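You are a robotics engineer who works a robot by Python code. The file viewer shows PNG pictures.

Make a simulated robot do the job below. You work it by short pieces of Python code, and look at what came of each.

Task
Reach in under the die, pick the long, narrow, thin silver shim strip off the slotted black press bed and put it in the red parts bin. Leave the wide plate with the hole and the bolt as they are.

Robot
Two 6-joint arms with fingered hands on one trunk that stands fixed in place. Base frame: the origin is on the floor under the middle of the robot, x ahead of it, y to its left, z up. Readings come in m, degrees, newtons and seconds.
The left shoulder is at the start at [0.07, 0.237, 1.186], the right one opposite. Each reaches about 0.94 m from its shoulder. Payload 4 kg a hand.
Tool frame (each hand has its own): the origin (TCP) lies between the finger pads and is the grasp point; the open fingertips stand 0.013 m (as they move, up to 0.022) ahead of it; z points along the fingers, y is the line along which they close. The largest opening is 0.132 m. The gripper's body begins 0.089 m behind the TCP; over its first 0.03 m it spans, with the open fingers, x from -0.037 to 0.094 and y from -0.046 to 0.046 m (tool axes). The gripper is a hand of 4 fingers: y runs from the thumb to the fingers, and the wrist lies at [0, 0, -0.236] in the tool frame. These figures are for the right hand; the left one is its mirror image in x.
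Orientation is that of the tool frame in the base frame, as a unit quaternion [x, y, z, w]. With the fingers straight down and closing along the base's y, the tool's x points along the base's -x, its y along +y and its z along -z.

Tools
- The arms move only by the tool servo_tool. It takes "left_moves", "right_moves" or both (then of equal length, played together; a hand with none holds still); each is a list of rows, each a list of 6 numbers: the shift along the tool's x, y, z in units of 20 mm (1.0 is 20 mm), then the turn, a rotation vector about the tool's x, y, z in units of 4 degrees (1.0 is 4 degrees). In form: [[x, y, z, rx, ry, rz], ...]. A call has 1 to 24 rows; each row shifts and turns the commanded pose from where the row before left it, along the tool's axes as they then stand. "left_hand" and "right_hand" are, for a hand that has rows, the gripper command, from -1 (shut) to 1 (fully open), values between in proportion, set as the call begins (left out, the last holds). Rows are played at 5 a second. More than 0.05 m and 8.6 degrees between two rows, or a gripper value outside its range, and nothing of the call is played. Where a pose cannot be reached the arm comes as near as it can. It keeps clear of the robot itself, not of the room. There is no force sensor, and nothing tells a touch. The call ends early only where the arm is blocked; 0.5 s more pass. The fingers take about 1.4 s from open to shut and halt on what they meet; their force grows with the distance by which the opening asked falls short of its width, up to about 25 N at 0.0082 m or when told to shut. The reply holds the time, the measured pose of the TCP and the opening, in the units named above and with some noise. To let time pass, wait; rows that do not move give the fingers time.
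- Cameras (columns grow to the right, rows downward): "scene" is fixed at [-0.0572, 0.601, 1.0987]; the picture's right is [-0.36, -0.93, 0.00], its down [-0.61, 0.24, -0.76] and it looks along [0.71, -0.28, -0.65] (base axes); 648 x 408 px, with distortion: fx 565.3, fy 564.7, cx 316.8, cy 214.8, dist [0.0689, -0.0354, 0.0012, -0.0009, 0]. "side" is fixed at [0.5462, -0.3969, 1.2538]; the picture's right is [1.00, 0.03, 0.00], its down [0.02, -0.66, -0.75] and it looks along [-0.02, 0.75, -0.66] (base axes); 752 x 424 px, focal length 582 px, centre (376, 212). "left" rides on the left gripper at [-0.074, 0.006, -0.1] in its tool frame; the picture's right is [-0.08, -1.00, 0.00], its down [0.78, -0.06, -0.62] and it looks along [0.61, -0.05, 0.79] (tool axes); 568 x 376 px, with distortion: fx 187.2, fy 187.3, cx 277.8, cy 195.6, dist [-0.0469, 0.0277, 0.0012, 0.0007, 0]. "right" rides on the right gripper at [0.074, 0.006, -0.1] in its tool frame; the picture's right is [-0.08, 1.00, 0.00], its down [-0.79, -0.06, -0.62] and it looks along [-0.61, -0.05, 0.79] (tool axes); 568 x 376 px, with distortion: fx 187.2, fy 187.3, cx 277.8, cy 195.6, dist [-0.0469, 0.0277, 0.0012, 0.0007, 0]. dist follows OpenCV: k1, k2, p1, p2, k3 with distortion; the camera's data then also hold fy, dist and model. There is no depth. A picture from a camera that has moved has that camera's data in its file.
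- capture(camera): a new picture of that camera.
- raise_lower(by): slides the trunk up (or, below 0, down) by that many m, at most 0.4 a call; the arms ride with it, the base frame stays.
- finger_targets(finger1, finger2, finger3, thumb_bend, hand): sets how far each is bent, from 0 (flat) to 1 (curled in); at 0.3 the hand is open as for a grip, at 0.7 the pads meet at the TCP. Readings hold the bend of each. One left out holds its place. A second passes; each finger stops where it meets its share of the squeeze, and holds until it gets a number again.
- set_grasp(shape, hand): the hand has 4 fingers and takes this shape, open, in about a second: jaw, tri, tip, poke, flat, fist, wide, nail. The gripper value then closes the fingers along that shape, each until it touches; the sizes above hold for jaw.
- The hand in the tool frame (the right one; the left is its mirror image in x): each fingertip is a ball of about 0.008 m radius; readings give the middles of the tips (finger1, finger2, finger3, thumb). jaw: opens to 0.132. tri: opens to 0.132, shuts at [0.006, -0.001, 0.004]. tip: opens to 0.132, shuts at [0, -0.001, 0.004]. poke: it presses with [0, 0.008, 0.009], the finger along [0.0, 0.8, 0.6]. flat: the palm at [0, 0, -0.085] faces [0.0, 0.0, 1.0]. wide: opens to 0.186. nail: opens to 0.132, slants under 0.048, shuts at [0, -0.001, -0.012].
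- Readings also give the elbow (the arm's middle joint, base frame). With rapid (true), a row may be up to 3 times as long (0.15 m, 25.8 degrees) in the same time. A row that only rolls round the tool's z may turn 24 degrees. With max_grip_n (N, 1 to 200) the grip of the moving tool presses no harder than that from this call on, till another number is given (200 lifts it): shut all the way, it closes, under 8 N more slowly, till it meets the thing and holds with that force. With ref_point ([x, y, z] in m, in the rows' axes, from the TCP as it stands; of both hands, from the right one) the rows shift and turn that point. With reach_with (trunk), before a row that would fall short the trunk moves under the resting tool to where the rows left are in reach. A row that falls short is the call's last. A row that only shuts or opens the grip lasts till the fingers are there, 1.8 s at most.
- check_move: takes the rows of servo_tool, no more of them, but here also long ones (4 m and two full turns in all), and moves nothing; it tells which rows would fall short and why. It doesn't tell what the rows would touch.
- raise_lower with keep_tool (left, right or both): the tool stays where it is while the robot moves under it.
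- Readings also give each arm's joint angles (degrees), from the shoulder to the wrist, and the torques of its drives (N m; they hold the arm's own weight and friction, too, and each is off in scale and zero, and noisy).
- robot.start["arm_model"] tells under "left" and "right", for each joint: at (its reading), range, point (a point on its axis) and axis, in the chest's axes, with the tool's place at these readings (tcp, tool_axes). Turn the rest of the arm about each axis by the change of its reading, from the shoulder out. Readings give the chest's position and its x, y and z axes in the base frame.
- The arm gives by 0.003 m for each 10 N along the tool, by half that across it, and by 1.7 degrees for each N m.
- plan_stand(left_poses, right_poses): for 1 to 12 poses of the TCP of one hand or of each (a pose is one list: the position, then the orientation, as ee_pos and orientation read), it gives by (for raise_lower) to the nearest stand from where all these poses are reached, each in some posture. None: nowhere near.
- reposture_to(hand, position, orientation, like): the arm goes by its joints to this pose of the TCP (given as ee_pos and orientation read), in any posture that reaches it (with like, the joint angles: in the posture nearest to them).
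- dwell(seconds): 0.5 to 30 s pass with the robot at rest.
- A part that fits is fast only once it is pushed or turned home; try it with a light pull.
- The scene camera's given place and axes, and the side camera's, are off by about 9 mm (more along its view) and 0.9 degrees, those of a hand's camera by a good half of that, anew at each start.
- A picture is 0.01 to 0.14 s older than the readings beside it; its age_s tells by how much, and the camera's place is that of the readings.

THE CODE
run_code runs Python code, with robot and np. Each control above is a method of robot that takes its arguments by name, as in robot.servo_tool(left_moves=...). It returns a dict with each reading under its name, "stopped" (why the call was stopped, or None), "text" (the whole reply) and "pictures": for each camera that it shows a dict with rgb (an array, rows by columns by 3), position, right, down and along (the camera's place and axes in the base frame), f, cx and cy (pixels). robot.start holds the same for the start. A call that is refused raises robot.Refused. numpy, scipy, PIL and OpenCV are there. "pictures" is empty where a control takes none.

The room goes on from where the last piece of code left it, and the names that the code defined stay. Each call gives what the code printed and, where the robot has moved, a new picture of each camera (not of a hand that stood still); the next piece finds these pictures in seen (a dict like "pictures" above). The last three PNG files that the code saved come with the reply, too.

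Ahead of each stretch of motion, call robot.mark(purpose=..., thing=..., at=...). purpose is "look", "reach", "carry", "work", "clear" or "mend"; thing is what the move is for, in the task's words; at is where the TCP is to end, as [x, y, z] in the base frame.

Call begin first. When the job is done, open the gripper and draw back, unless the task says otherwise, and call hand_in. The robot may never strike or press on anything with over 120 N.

Request:
begin()

```text
The code runs in /workdir/runs/start0.
time: 0.0
left_ee_pos: [0.2816, 0.2943, 0.7768]
left_orientation: [0.0, 1.0, 0.0, 0.0]
left_width: 0.1316
left_shape: jaw
left_bend: [0.3, 0.3, 0.3, 0.3]
left_fingertips: [[-0.0227, 0.0734, 0.0052], [-0.0003, 0.0747, 0.0056], [0.0227, 0.0739, 0.0049], [-0.0002, -0.0768, 0.0045]]
left_joint angles: [-21.1, 33.8, 0.0, 143.5, 34.6, -114.1, 119.3]
left_joint torques: [1.96, 6.42, 0.16, 6.35, 0.03, 0.04, 0.08]
left_elbow: [-0.0079, 0.4331, 0.8987]
right_ee_pos: [0.5779, -0.2362, 0.6955]
right_orientation: [0.0, 1.0, 0.0, 0.0]
right_width: 0.132
right_shape: jaw
right_bend: [0.3, 0.3, 0.3, 0.3]
right_fingertips: [[0.0229, 0.0741, 0.0051], [0.0, 0.0744, 0.0053], [-0.0227, 0.0734, 0.0051], [0.0001, -0.0748, 0.0043]]
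right_joint angles: [23.4, 0.0, 0.0, 82.3, 0.0, -105.7, -90.0]
right_joint torques: [11.48, -0.93, -0.09, 11.89, -0.02, -0.04, -0.22]
right_elbow: [0.2406, -0.2394, 0.8691]
trunk travel left (down, up): [-0.668, 0.272]
chest position: [0.0007, -0.0001, 1.1853]
chest axes: [[1.0, 0.0, -0.0003], [0.0, 1.0, -0.0001], [0.0003, 0.0001, 1.0]]
at 0 s; pictures: scene, right, left, side
```

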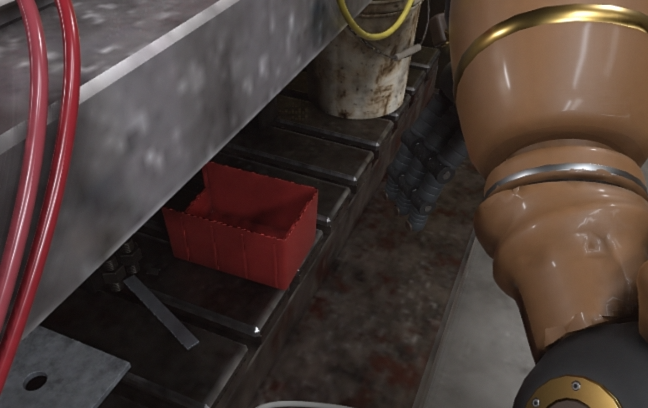

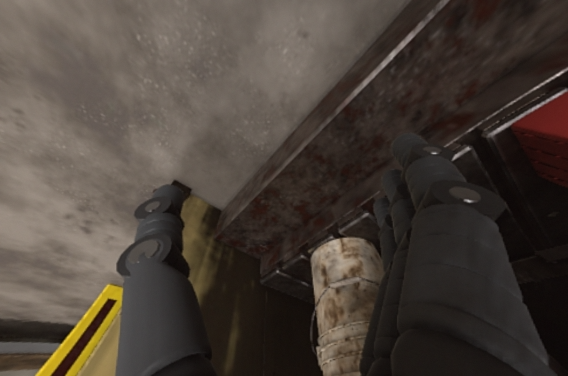

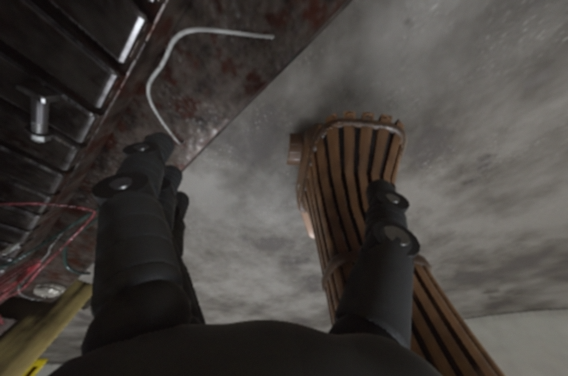

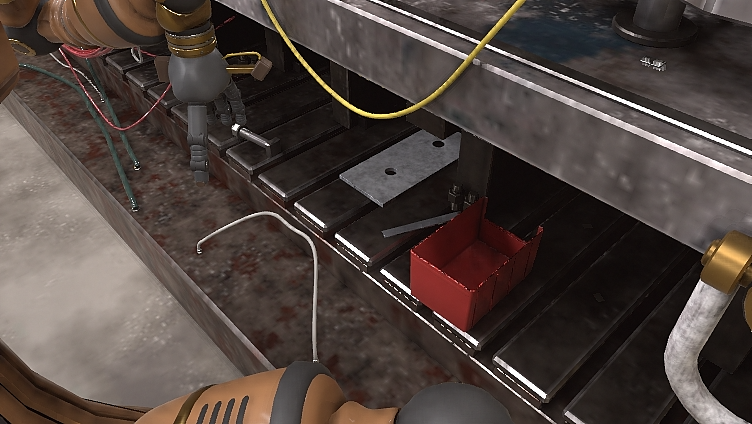

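```python
import numpy as np, cv2
from PIL import Image
S=robot.start
print(S.keys())
for k,p in S['pictures'].items():
    print(k,{a:(b if a!='rgb' else b.shape) for a,b in p.items()})
print(S['arm_model'])
def up(img,box,s,name,gamma=1.0):
    x0,y0,x1,y1=box
    im=img[y0:y1,x0:x1].astype(float)/255
    im=(im**gamma*255).astype(np.uint8)
    im=cv2.resize(im,None,fx=s,fy=s,interpolation=cv2.INTER_CUBIC)
    Image.fromarray(im).save(name)
P=S['pictures']
up(P['scene']['rgb'],(0,0,648,408),2,'a.png',0.6)
up(P['side']['rgb'],(0,0,752,424),2,'b.png',0.6)
up(P['side']['rgb'],(320,110,570,350),5,'c.png',0.6)
```

```text
dict_keys(['stopped', 'text', 'time', 'left_ee_pos', 'left_orientation', 'left_width', 'left_shape', 'left_bend', 'left_fingertips', 'left_joint angles', 'left_joint torques', 'left_elbow', 'right_ee_pos', 'right_orientation', 'right_width', 'right_shape', 'right_bend', 'right_fingertips', 'right_joint angles', 'right_joint torques', 'right_elbow', 'trunk travel left (down, up)', 'chest position', 'chest axes', 'pictures', 'arm_model'])
scene {'position': array([-0.0572,  0.601 ,  1.0987]), 'right': array([-0.3635, -0.9316,  0.    ]), 'down': array([-0.6086,  0.2374, -0.7572]), 'along': array([ 0.7054, -0.2752, -0.6532]), 'f': 565.3, 'cx': 316.8, 'cy': 214.8, 'fy': 564.7, 'dist': array([ 0.0689, -0.0354,  0.0012, -0.0009,  0.    ]), 'model': 'radial', 'age_s': 0.122, 'rgb': (408, 648, 3)}
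right {'position': array([ 0.5055, -0.2302,  0.7947]), 'right': array([ 7.650e-02,  9.971e-01, -3.000e-04]), 'down': array([ 0.7852, -0.06  ,  0.6163]), 'along': array([ 0.6145, -0.0474, -0.7875]), 'f': 187.2, 'cx': 277.8, 'cy': 195.6, 'fy': 187.3, 'dist': array([-0.0469,  0.0277,  0.0012,  0.0007,  0.    ]), 'model': 'radial', 'age_s': 0.111, 'rgb': (376, 568, 3)}
left {'position': array([0.3568, 0.3   , 0.8776]), 'right': array([ 7.650e-02, -9.971e-01, -1.000e-04]), 'down': array([-0.7848, -0.0603,  0.6168]), 'along': array([-0.615 , -0.047 , -0.7872]), 'f': 187.2, 'cx': 277.8, 'cy': 195.6, 'fy': 187.3, 'dist': array([-0.0469,  0.0277,  0.0012,  0.0007,  0.    ]), 'model': 'radial', 'age_s': 0.125, 'rgb': (376, 568, 3)}
side {'position': array([ 0.5462, -0.3969,  1.2538]), 'right': array([0.9995, 0.0309, 0.    ]), 'down': array([ 0.0204, -0.6591, -0.7518]), 'along': array([-0.0232,  0.7514, -0.6594]), 'f': 582.5, 'cx': 376.0, 'cy': 212.0, 'age_s': 0.136, 'rgb': (424, 752, 3)}
{'left': {'at': [-21.08, 33.76, 0.0, 143.46, 34.62, -114.15, 119.3], 'range': [[-66.0, 170.0], [-23.0, 147.0], [0.0, 0.0], [2.0, 144.0], [-164.0, 164.0], [-115.0, 115.0], [-172.0, 172.0]], 'point': [[0.0697, 0.1637, 0.0003], [0.0697, 0.2367, 0.0003], [0.0376, 0.2964, -0.0831], [-0.0082, 0.4358, -0.289], [0.0967, 0.3974, -0.2677], [0.2815, 0.2937, -0.1727], [0.2815, 0.2937, -0.2277]], 'axis': [[0.0, -1.0, -0.0001], [0.9332, 0.0, -0.3594], [0.0, 0.0, 0.0], [-0.1997, -0.8314, -0.5186], [-0.7957, 0.4465, -0.4093], [-0.4892, -0.8721, -0.0002], [-0.0004, -0.0001, 1.0]], 'slides': [False, False, False, False, False, False, False], 'tcp': [0.2816, 0.2937, -0.409], 'tool_axes': [[-1.0, -0.0001, -0.0004], [-0.0001, 1.0, 0.0001], [0.0004, 0.0001, -1.0]]}, 'right': {'at': [23.4, 0.0, 0.0, 82.31, 0.0, -105.7,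 -90.0], 'range': [[-66.0, 170.0], [-23.0, 147.0], [0.0, 0.0], [2.0, 144.0], [-164.0, 164.0], [-115.0, 115.0], [-172.0, 172.0]], 'point': [[0.0697, -0.1638, 0.0003], [0.0697, -0.2368, 0.0003], [0.1124, -0.2368, -0.0984], [0.2408, -0.2368, -0.3162], [0.3545, -0.2368, -0.3167], [0.5781, -0.2368, -0.2538], [0.5781, -0.2368, -0.3088]], 'axis': [[0.0, -1.0, -0.0001], [-0.9177, 0.0, -0.3973], [0.0, 0.0, 0.0], [0.0, -1.0, 0.0], [0.9626, 0.0, 0.271], [0.0, -1.0, 0.0], [0.0003, 0.0, -1.0]], 'slides': [False, False, False, False, False, False, False], 'tcp': [0.5782, -0.2368, -0.4901], 'tool_axes': [[-1.0, 0.0001, -0.0003], [0.0001, 1.0, 0.0], [0.0003, 0.0, -1.0]]}}
at 0 s; pictures: a.png, b.png, c.png
```

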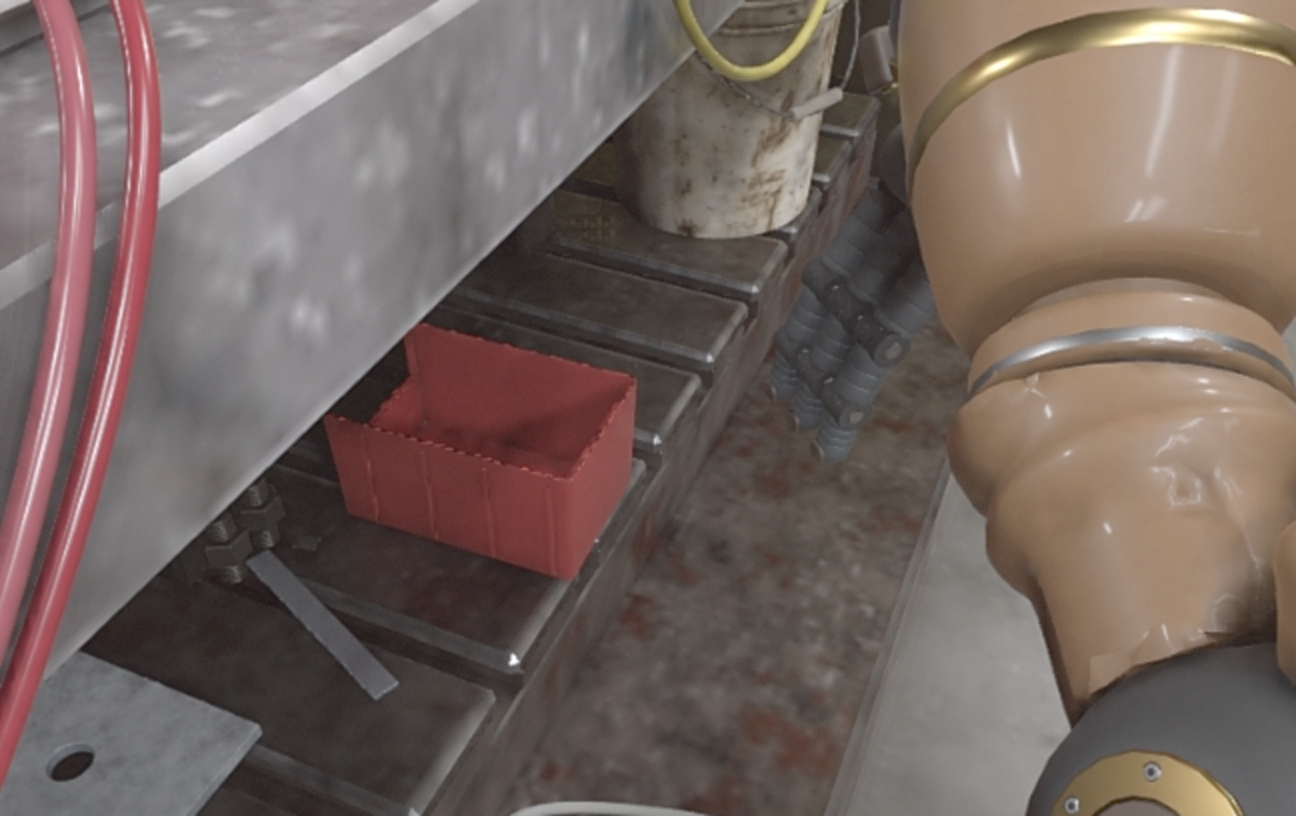

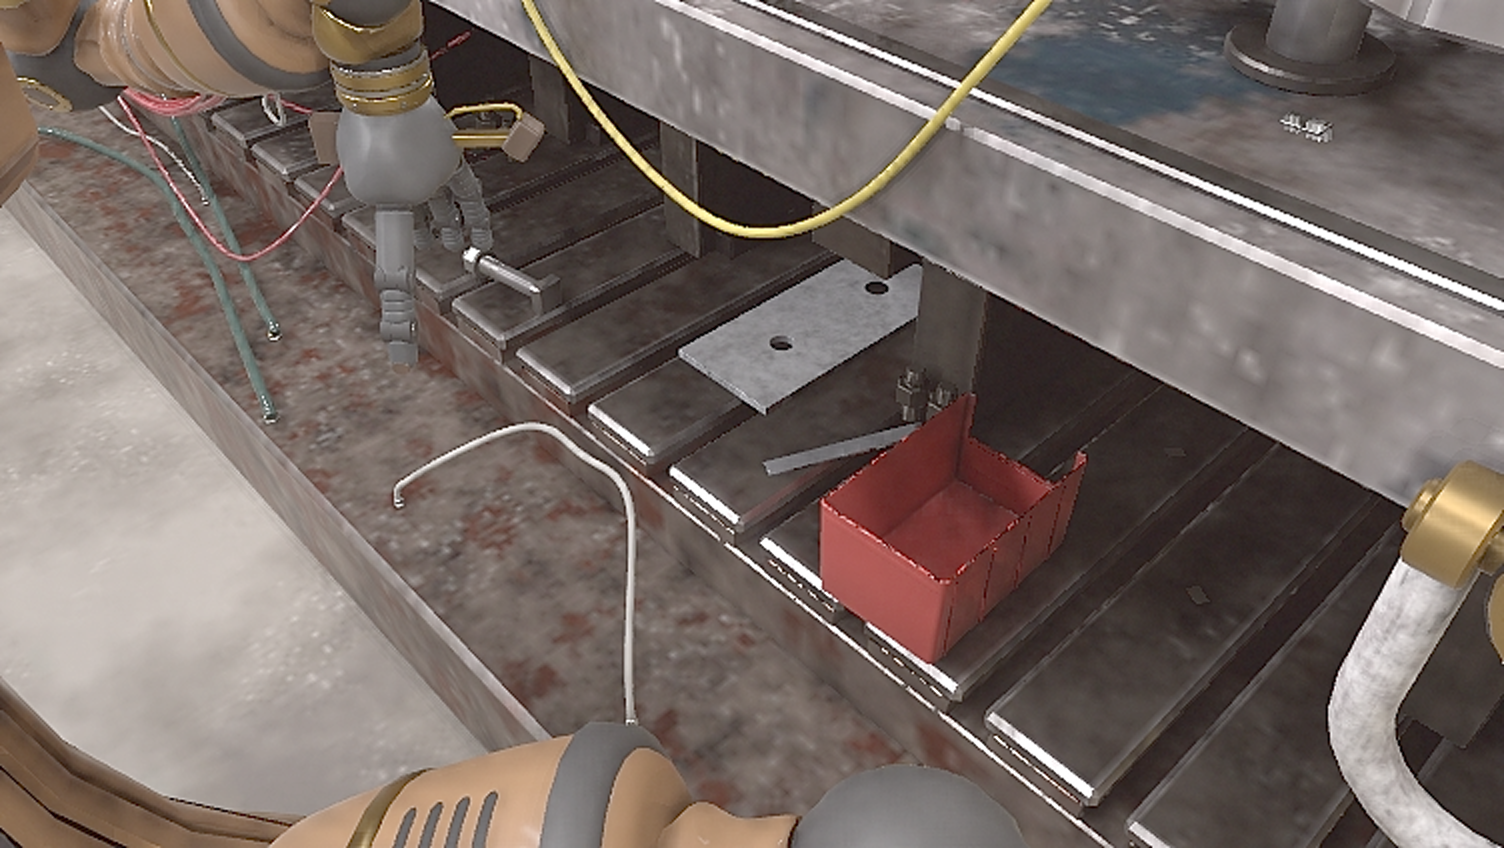

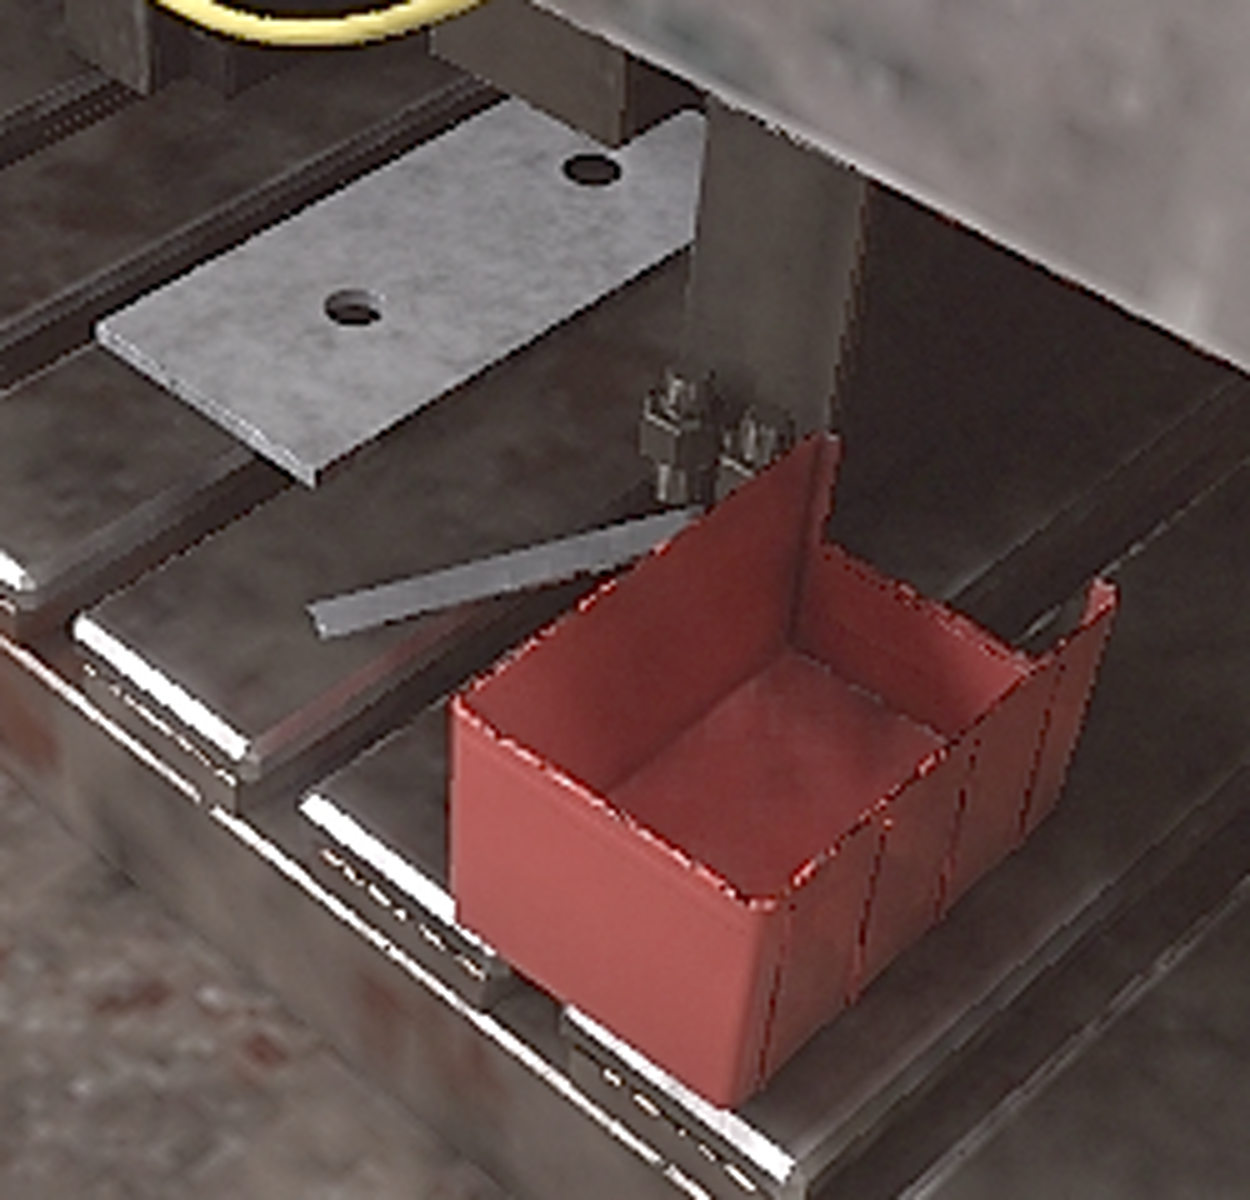

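```python
def ray(p,u,v):
    K=np.array([[p['f'],0,p['cx']],[0,p.get('fy',p['f']),p['cy']],[0,0,1]])
    d=p.get('dist',np.zeros(5))
    x,y=cv2.undistortPointsIter(np.array([[[u,v]]],float),K,np.array(d,float),None,None,(cv2.TERM_CRITERIA_COUNT|cv2.TERM_CRITERIA_EPS,50,1e-9))[0,0]
    r=x*p['right']+y*p['down']+p['along']
    return np.array(p['position']),r/np.linalg.norm(r)
def proj(p,X):
    X=np.atleast_2d(X)-p['position']
    c=np.stack([X@p['right'],X@p['down'],X@p['along']],1)
    K=np.array([[p['f'],0,p['cx']],[0,p.get('fy',p['f']),p['cy']],[0,0,1]])
    d=np.array(p.get('dist',np.zeros(5)),float)
    return cv2.projectPoints(c,np.zeros(3),np.zeros(3),K,d)[0][:,0]
def tri(*obs):
    A=np.zeros((3,3));b=np.zeros(3);rs=[]
    for p,u,v in obs:
        o,r=ray(p,u,v);M=np.eye(3)-np.outer(r,r);A+=M;b+=M@o;rs.append((o,M))
    X=np.linalg.solve(A,b)
    return X,[float(np.linalg.norm(M@(X-o))) for o,M in rs]
def onz(p,u,v,z):
    o,r=ray(p,u,v);return o+r*(z-o[2])/r[2]
def grid(img,box,s,name,gamma=0.6,step=10):
    x0,y0,x1,y1=box
    im=img[y0:y1,x0:x1].astype(float)/255
    im=(im**gamma*255).astype(np.uint8)
    im=cv2.resize(im,None,fx=s,fy=s,interpolation=cv2.INTER_CUBIC)
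    im=np.ascontiguousarray(im)
    for x in range((x0//step+1)*step,x1,step):
        X=int((x-x0+0.5)*s);cv2.line(im,(X,0),(X,8),(255,255,0),1);cv2.putText(im,str(x),(X-12,20),0,0.4,(255,255,0),1)
    for y in range((y0//step+1)*step,y1,step):
        Y=int((y-y0+0.5)*s);cv2.line(im,(0,Y),(8,Y),(255,255,0),1);cv2.putText(im,str(y),(10,Y+4),0,0.4,(255,255,0),1)
    Image.fromarray(im).save(name)
# more pictures, averaged, against grain
def avg(cam,n=6):
    ps=[robot.capture(camera=cam)['pictures'][cam] for i in range(n)]
    p=dict(ps[-1]);p['rgb']=np.mean([q['rgb'].astype(float) for q in ps],0)
    return p
SC=avg('scene');SI=avg('side')
grid(SC['rgb'],(0,200,280,408),5,'a.png',0.5)
grid(SC['rgb'],(140,130,380,310),5,'b.png',0.5)
grid(SI['rgb'],(360,160,520,280),8,'c.png',0.5)
```

```text
at 0 s; pictures: a.png, b.png, c.png
```

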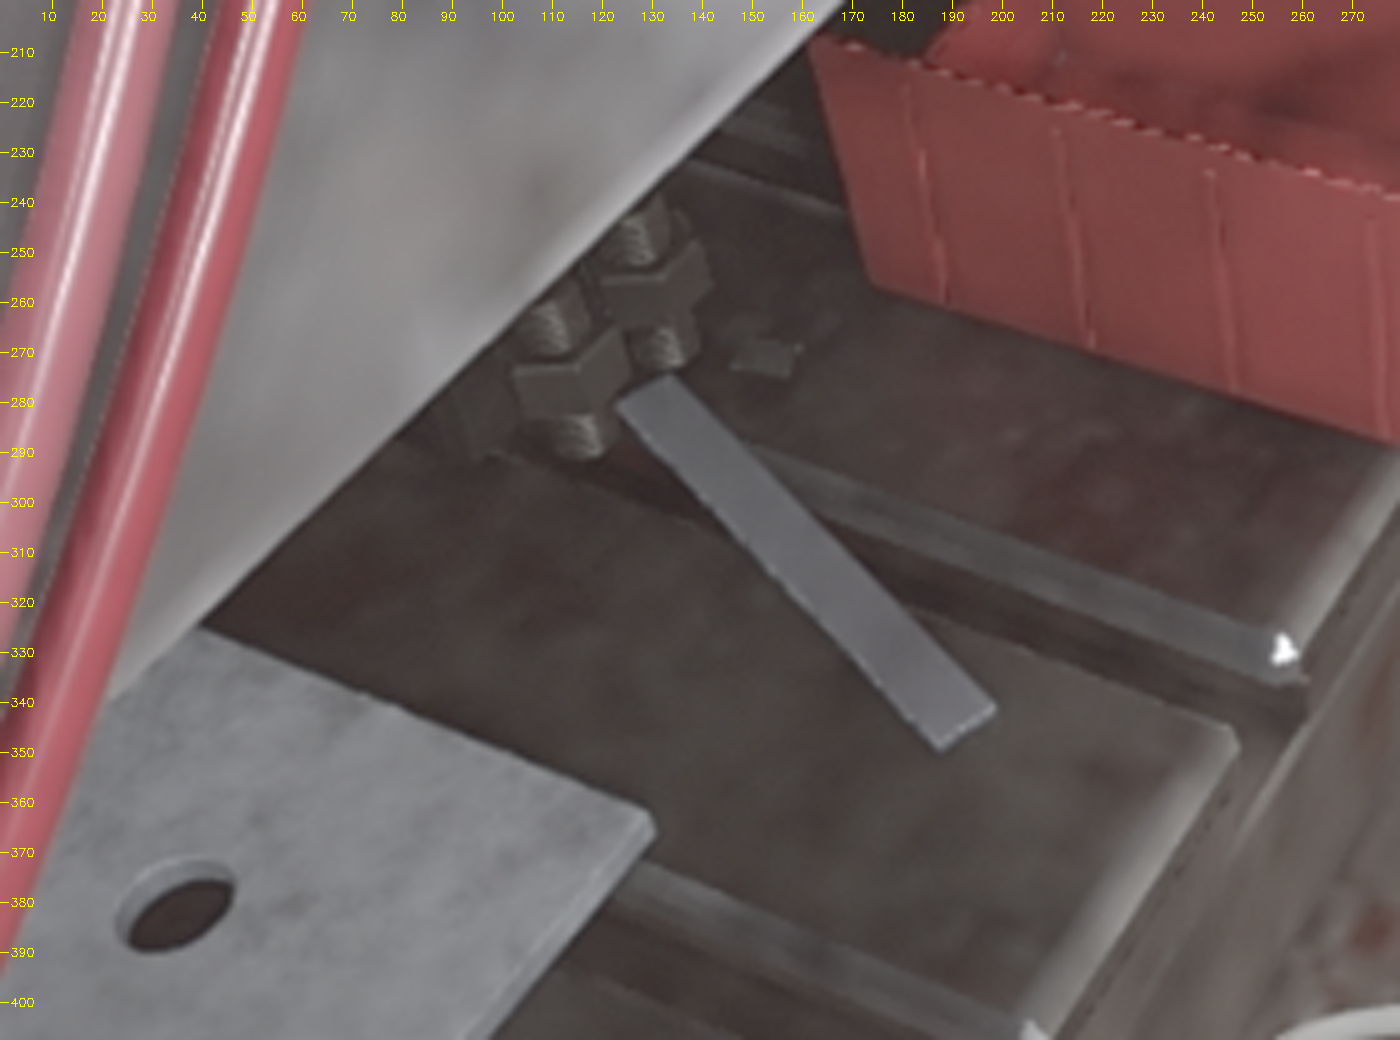

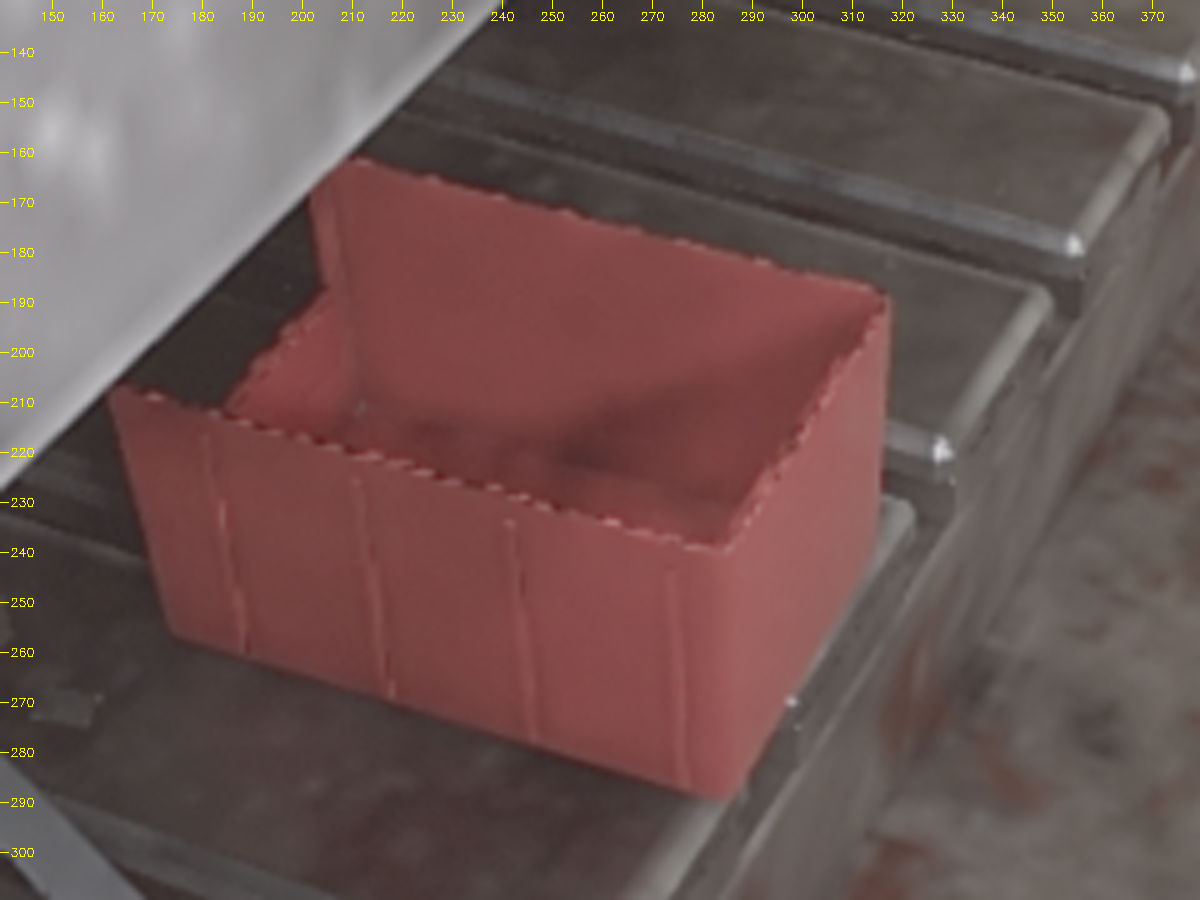

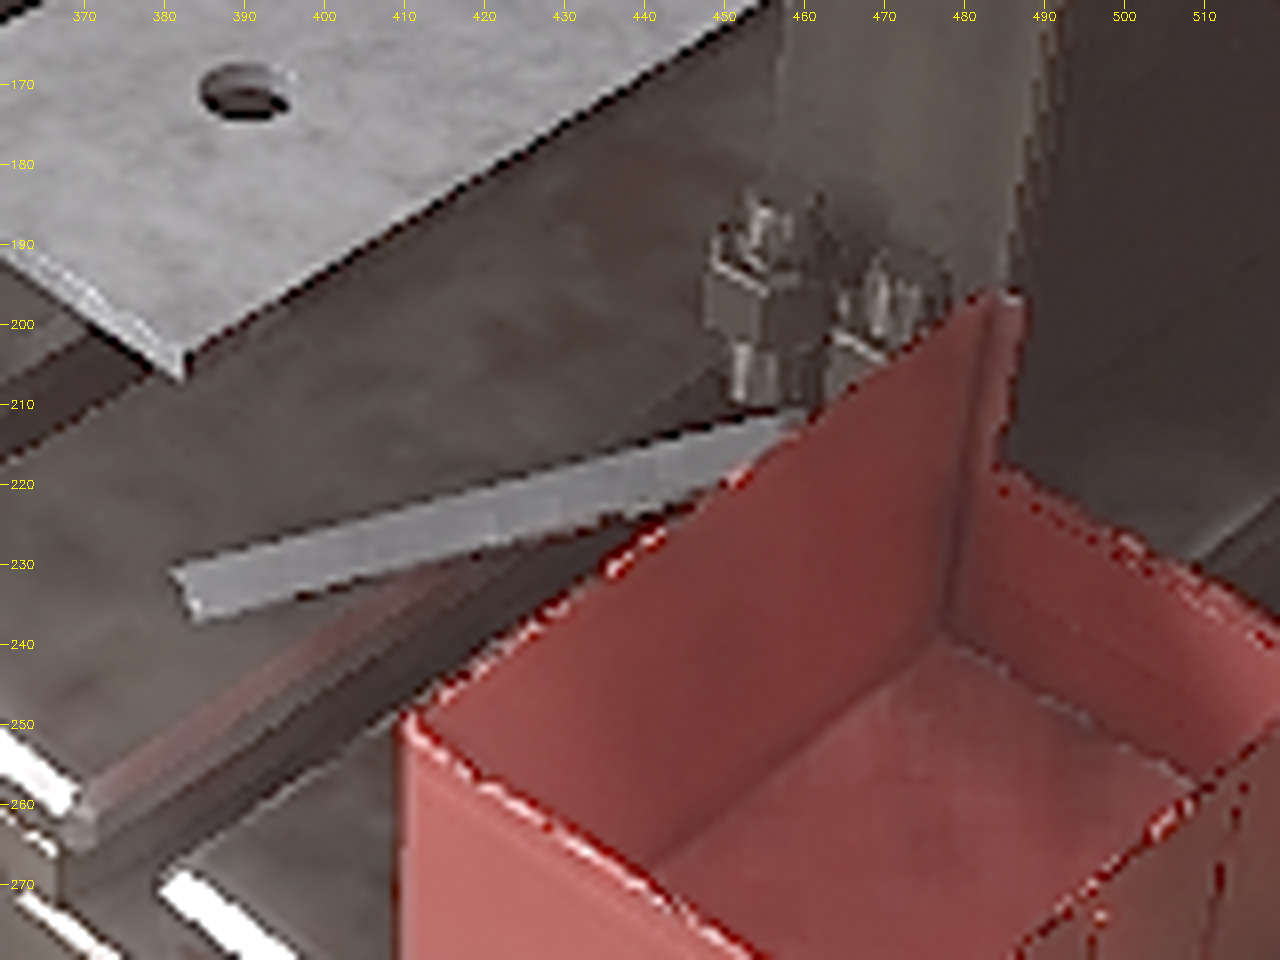

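```python
np.set_printoptions(precision=4,suppress=True)
pairs={
'stripA':((187.6,349.3),(380.7,230.7)),
'stripB':((198.5,341.5),(384.2,237.0)),
'platecorner':((129.5,362),(382.3,203.5)),
'hole':((34.5,380.5),(390,171)),
'bin_nl':((284.5,239),(410.5,249.5)),
'bin_nr':((316.5,189),(473,291)),
'bin_fl':((162,207),(486,196.5)),
'rib1corner':((246,346),(369.5,262)),
'rib2corner':((256.5,329.5),(380.5,269.5)),
'stud1':((116,290),(454,209)),
}
T={}
for k,(a,b) in pairs.items():
    X,e=tri((SC,*a),(SI,*b));T[k]=X;print(k,X,np.round(e,4))
```

```text
stripA [0.5298 0.5913 0.3337] [0.0047 0.0047]
stripB [0.5386 0.5717 0.3329] [0.005 0.005]
platecorner [0.5319 0.6788 0.343 ] [0.0054 0.0054]
hole [0.5497 0.8122 0.3427] [0.0073 0.0073]
bin_nl [0.5903 0.4028 0.4608] [0.0032 0.0032]
bin_nr [0.7009 0.304  0.4566] [0.0024 0.0024]
bin_fl [0.7543 0.5751 0.4542] [0.0024 0.0024]
rib1corner [0.5081 0.5008 0.3235] [0.0054 0.0054]
rib2corner [0.5326 0.476  0.3261] [0.0048 0.0048]
stud1 [0.7068 0.6833 0.3273] [0.0061 0.0061]
at 0 s; pictures: none, as the robot has not moved
```

```python
grid(SC['rgb'],(0,0,420,408),3,'a.png',0.6,20)
grid(SI['rgb'],(0,0,400,300),4,'b.png',0.6,20)
grid(SI['rgb'],(380,0,752,424),3,'c.png',0.6,20)
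```

```text
at 0 s; pictures: a.png, b.png, c.png
```

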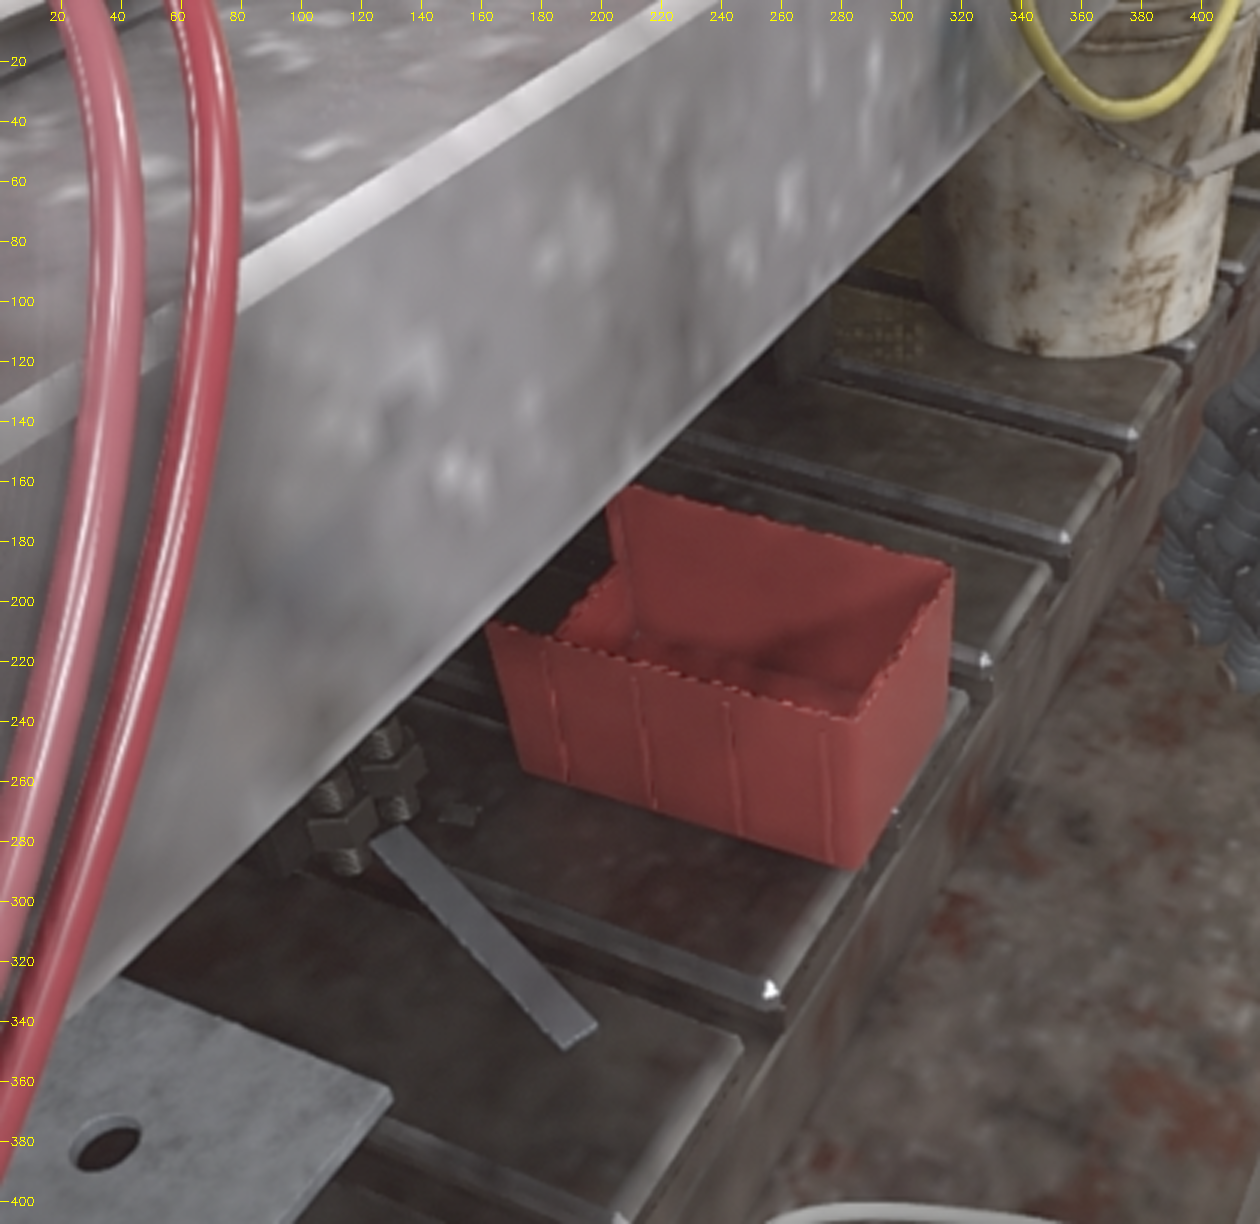

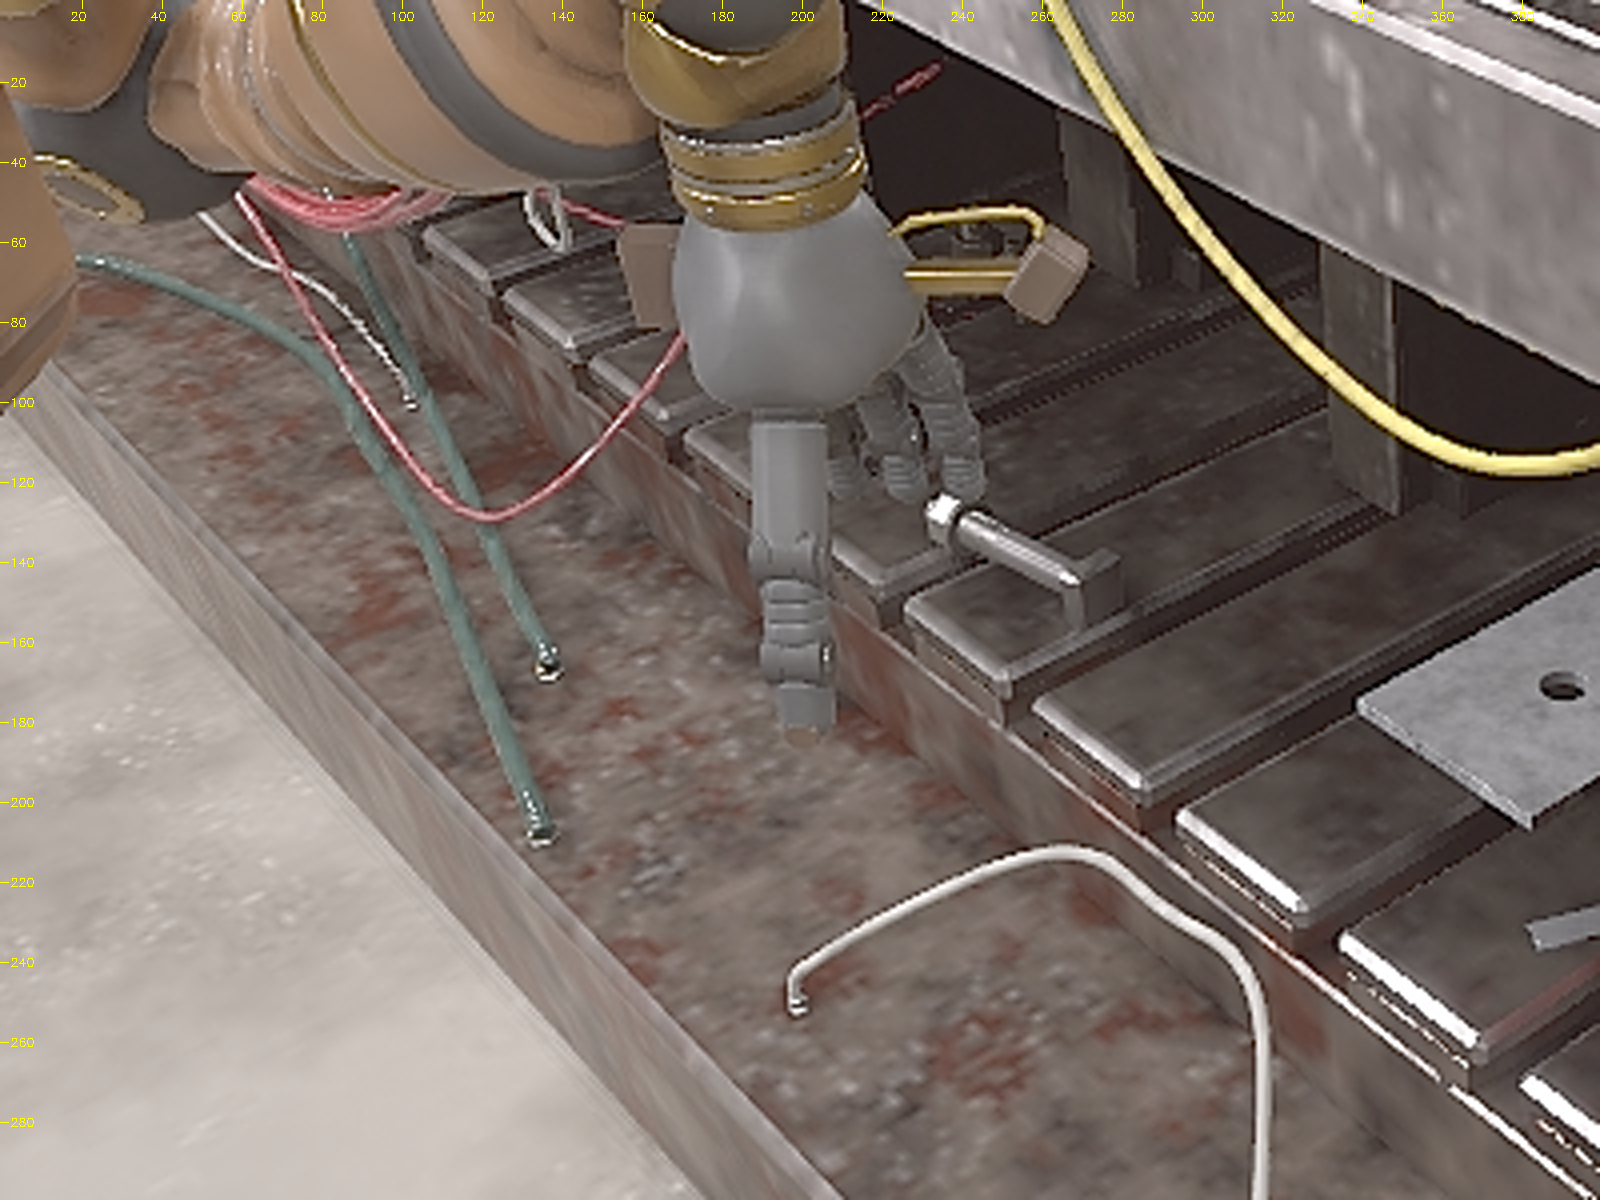

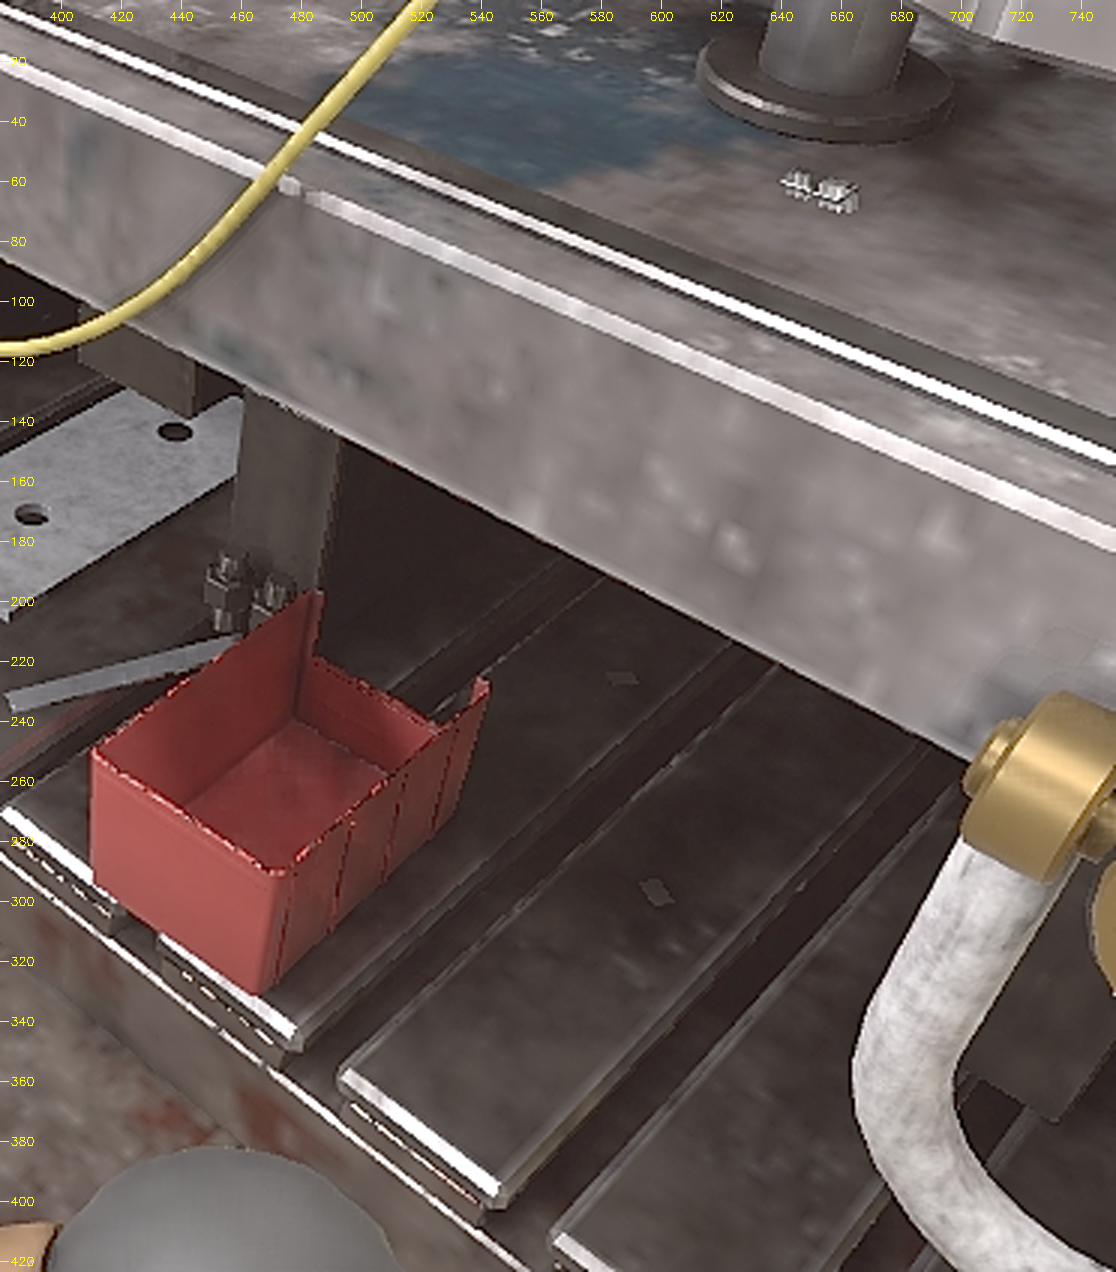

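```python
def plane(p,pts):
    rs=np.array([ray(p,*q)[1] for q in pts]);n=np.linalg.svd(rs)[2][-1];return n,n@p['position']
def line3(p1,a,p2,b):
    n1,d1=plane(p1,a);n2,d2=plane(p2,b);d=np.cross(n1,n2);s=np.linalg.norm(d);d/=s
    X=np.linalg.solve(np.array([n1,n2,d]),[d1,d2,d@np.array([.55,.55,.5])]);return X,d,s
print('low',line3(SC,[(40,325.5),(162,206),(347,25)],SI,[(216,0),(330,58.5),(400,95),(560,179),(700,252)]))
print('up',line3(SC,[(80,104),(160,53),(240,2)],SI,[(380,23),(560,103),(752,185)]))
print('yellow low',tri((SC,373,38),(SI,382,116)))
for q in [(122.3,280.5),(133.8,274),(198.5,341.5),(187.6,349.3)]:
    print(onz(SC,*q,0.333))
for q in [(380.7,230.7),(384.2,237),(460,210.5)]: print('si',onz(SI,*q,0.333))
def ortho(p,z,box=(0.2,1.1,0.1,1.0),res=0.001):
    xs=np.arange(box[0],box[1],res);ys=np.arange(box[3],box[2],-res)
    X,Y=np.meshgrid(xs,ys);W=np.stack([X.ravel(),Y.ravel(),np.full(X.size,z)],1)
    uv=proj(p,W).reshape(*X.shape,2).astype(np.float32)
    im=cv2.remap(p['rgb'].astype(np.float32),uv[...,0],uv[...,1],cv2.INTER_CUBIC)
    im=np.ascontiguousarray((np.clip(im/255,0,1)**0.55*255).astype(np.uint8))
    st=0.1 if box[1]-box[0]>0.45 else 0.02
    for x in np.arange(np.ceil(box[0]/st)*st,box[1],st):
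        i=int((x-box[0])/res);cv2.line(im,(i,0),(i,12),(255,255,0));cv2.putText(im,'%.2f'%x,(i-12,24),0,0.4,(255,255,0))
    for y in np.arange(np.ceil(box[2]/st)*st,box[3],st):
        i=int((box[3]-y)/res);cv2.line(im,(0,i),(12,i),(255,255,0));cv2.putText(im,'%.2f'%y,(14,i+4),0,0.4,(255,255,0))
    return im
Image.fromarray(np.hstack([ortho(SC,0.333),ortho(SI,0.333)])).save('a.png')
```

```text
low (array([0.3964, 0.4167, 0.8774]), array([ 0.6876, -0.7257,  0.0236]), np.float64(0.17795265300307914))
up (array([0.3674, 0.5834, 0.899 ]), array([-0.3605,  0.9012, -0.2405]), np.float64(0.04093445809390098))
yellow low (array([0.5311, 0.3012, 0.816 ]), [0.0033400964996695105, 0.0033400964996693813])
[0.728 0.673 0.333]
[0.7368 0.6517 0.333 ]
[0.5441 0.5742 0.333 ]
[0.5355 0.5937 0.333 ]
si [0.5267 0.5872 0.333 ]
si [0.5352 0.5663 0.333 ]
si [0.7155 0.6641 0.333 ]
at 0 s; pictures: a.png
```

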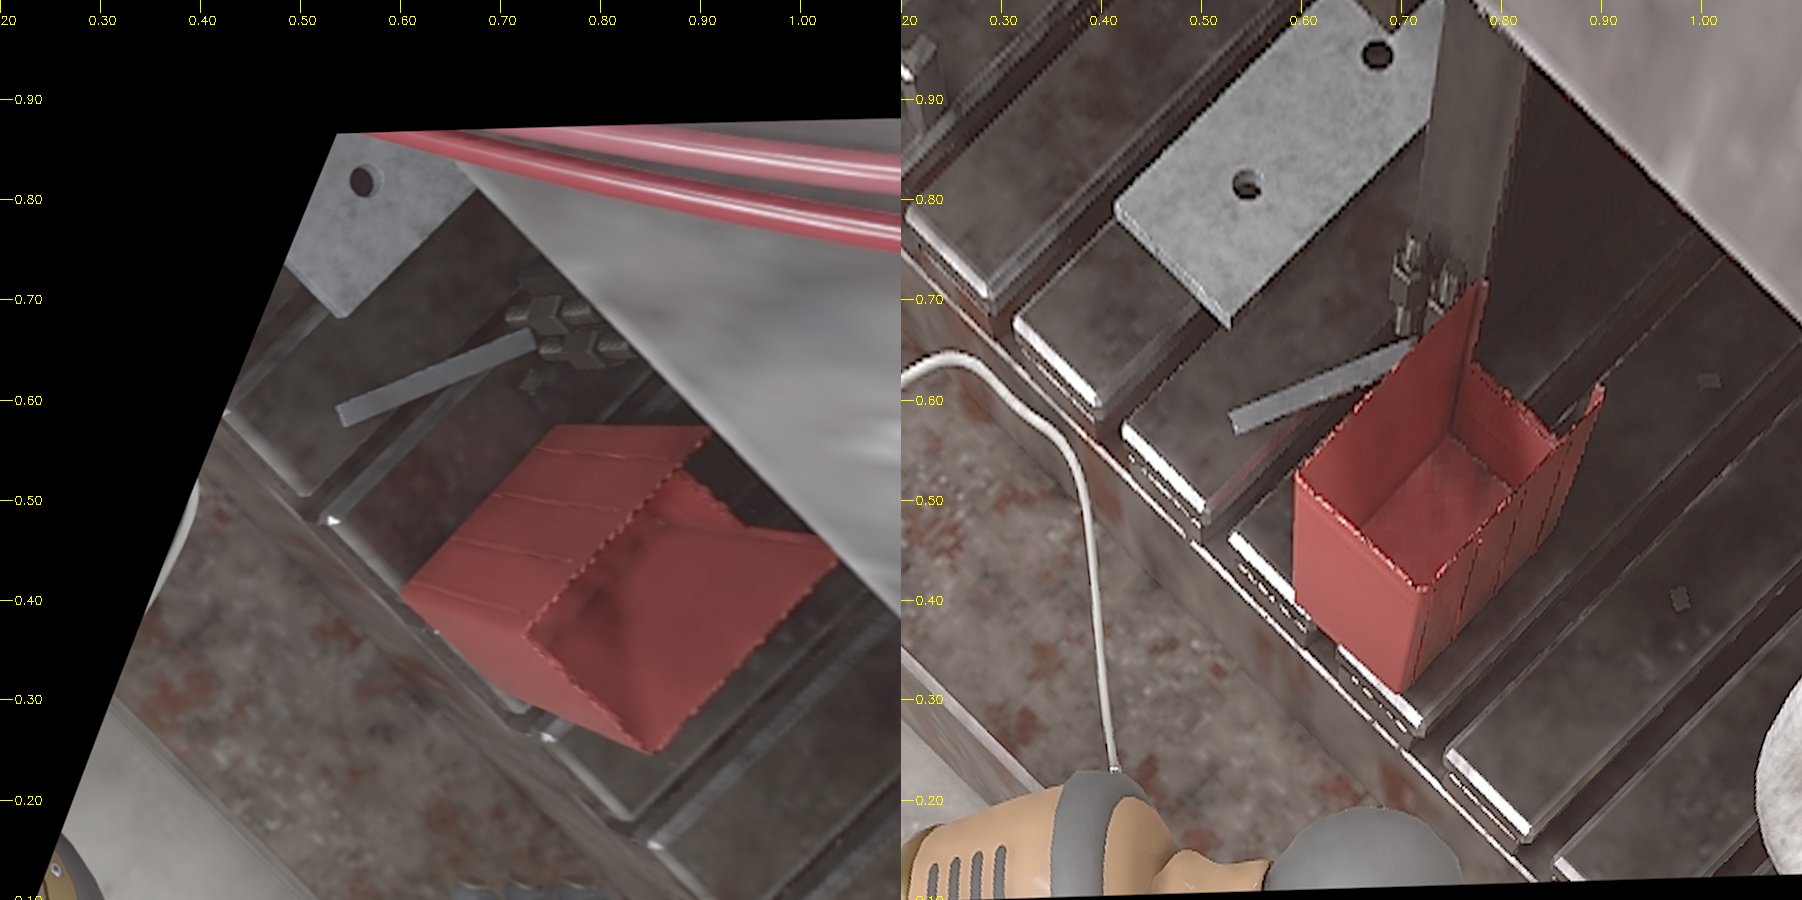

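```python
R0=avg('right',8);L0=avg('left',8)
grid(R0['rgb'],(284,60,568,376),4,'a.png',0.4,20)
grid(L0['rgb'],(0,0,284,376),4,'b.png',0.5,20)
grid(SI['rgb'],(240,20,520,220),5,'c.png',0.45,20)
```

```text
at 0 s; pictures: a.png, b.png, c.png
```

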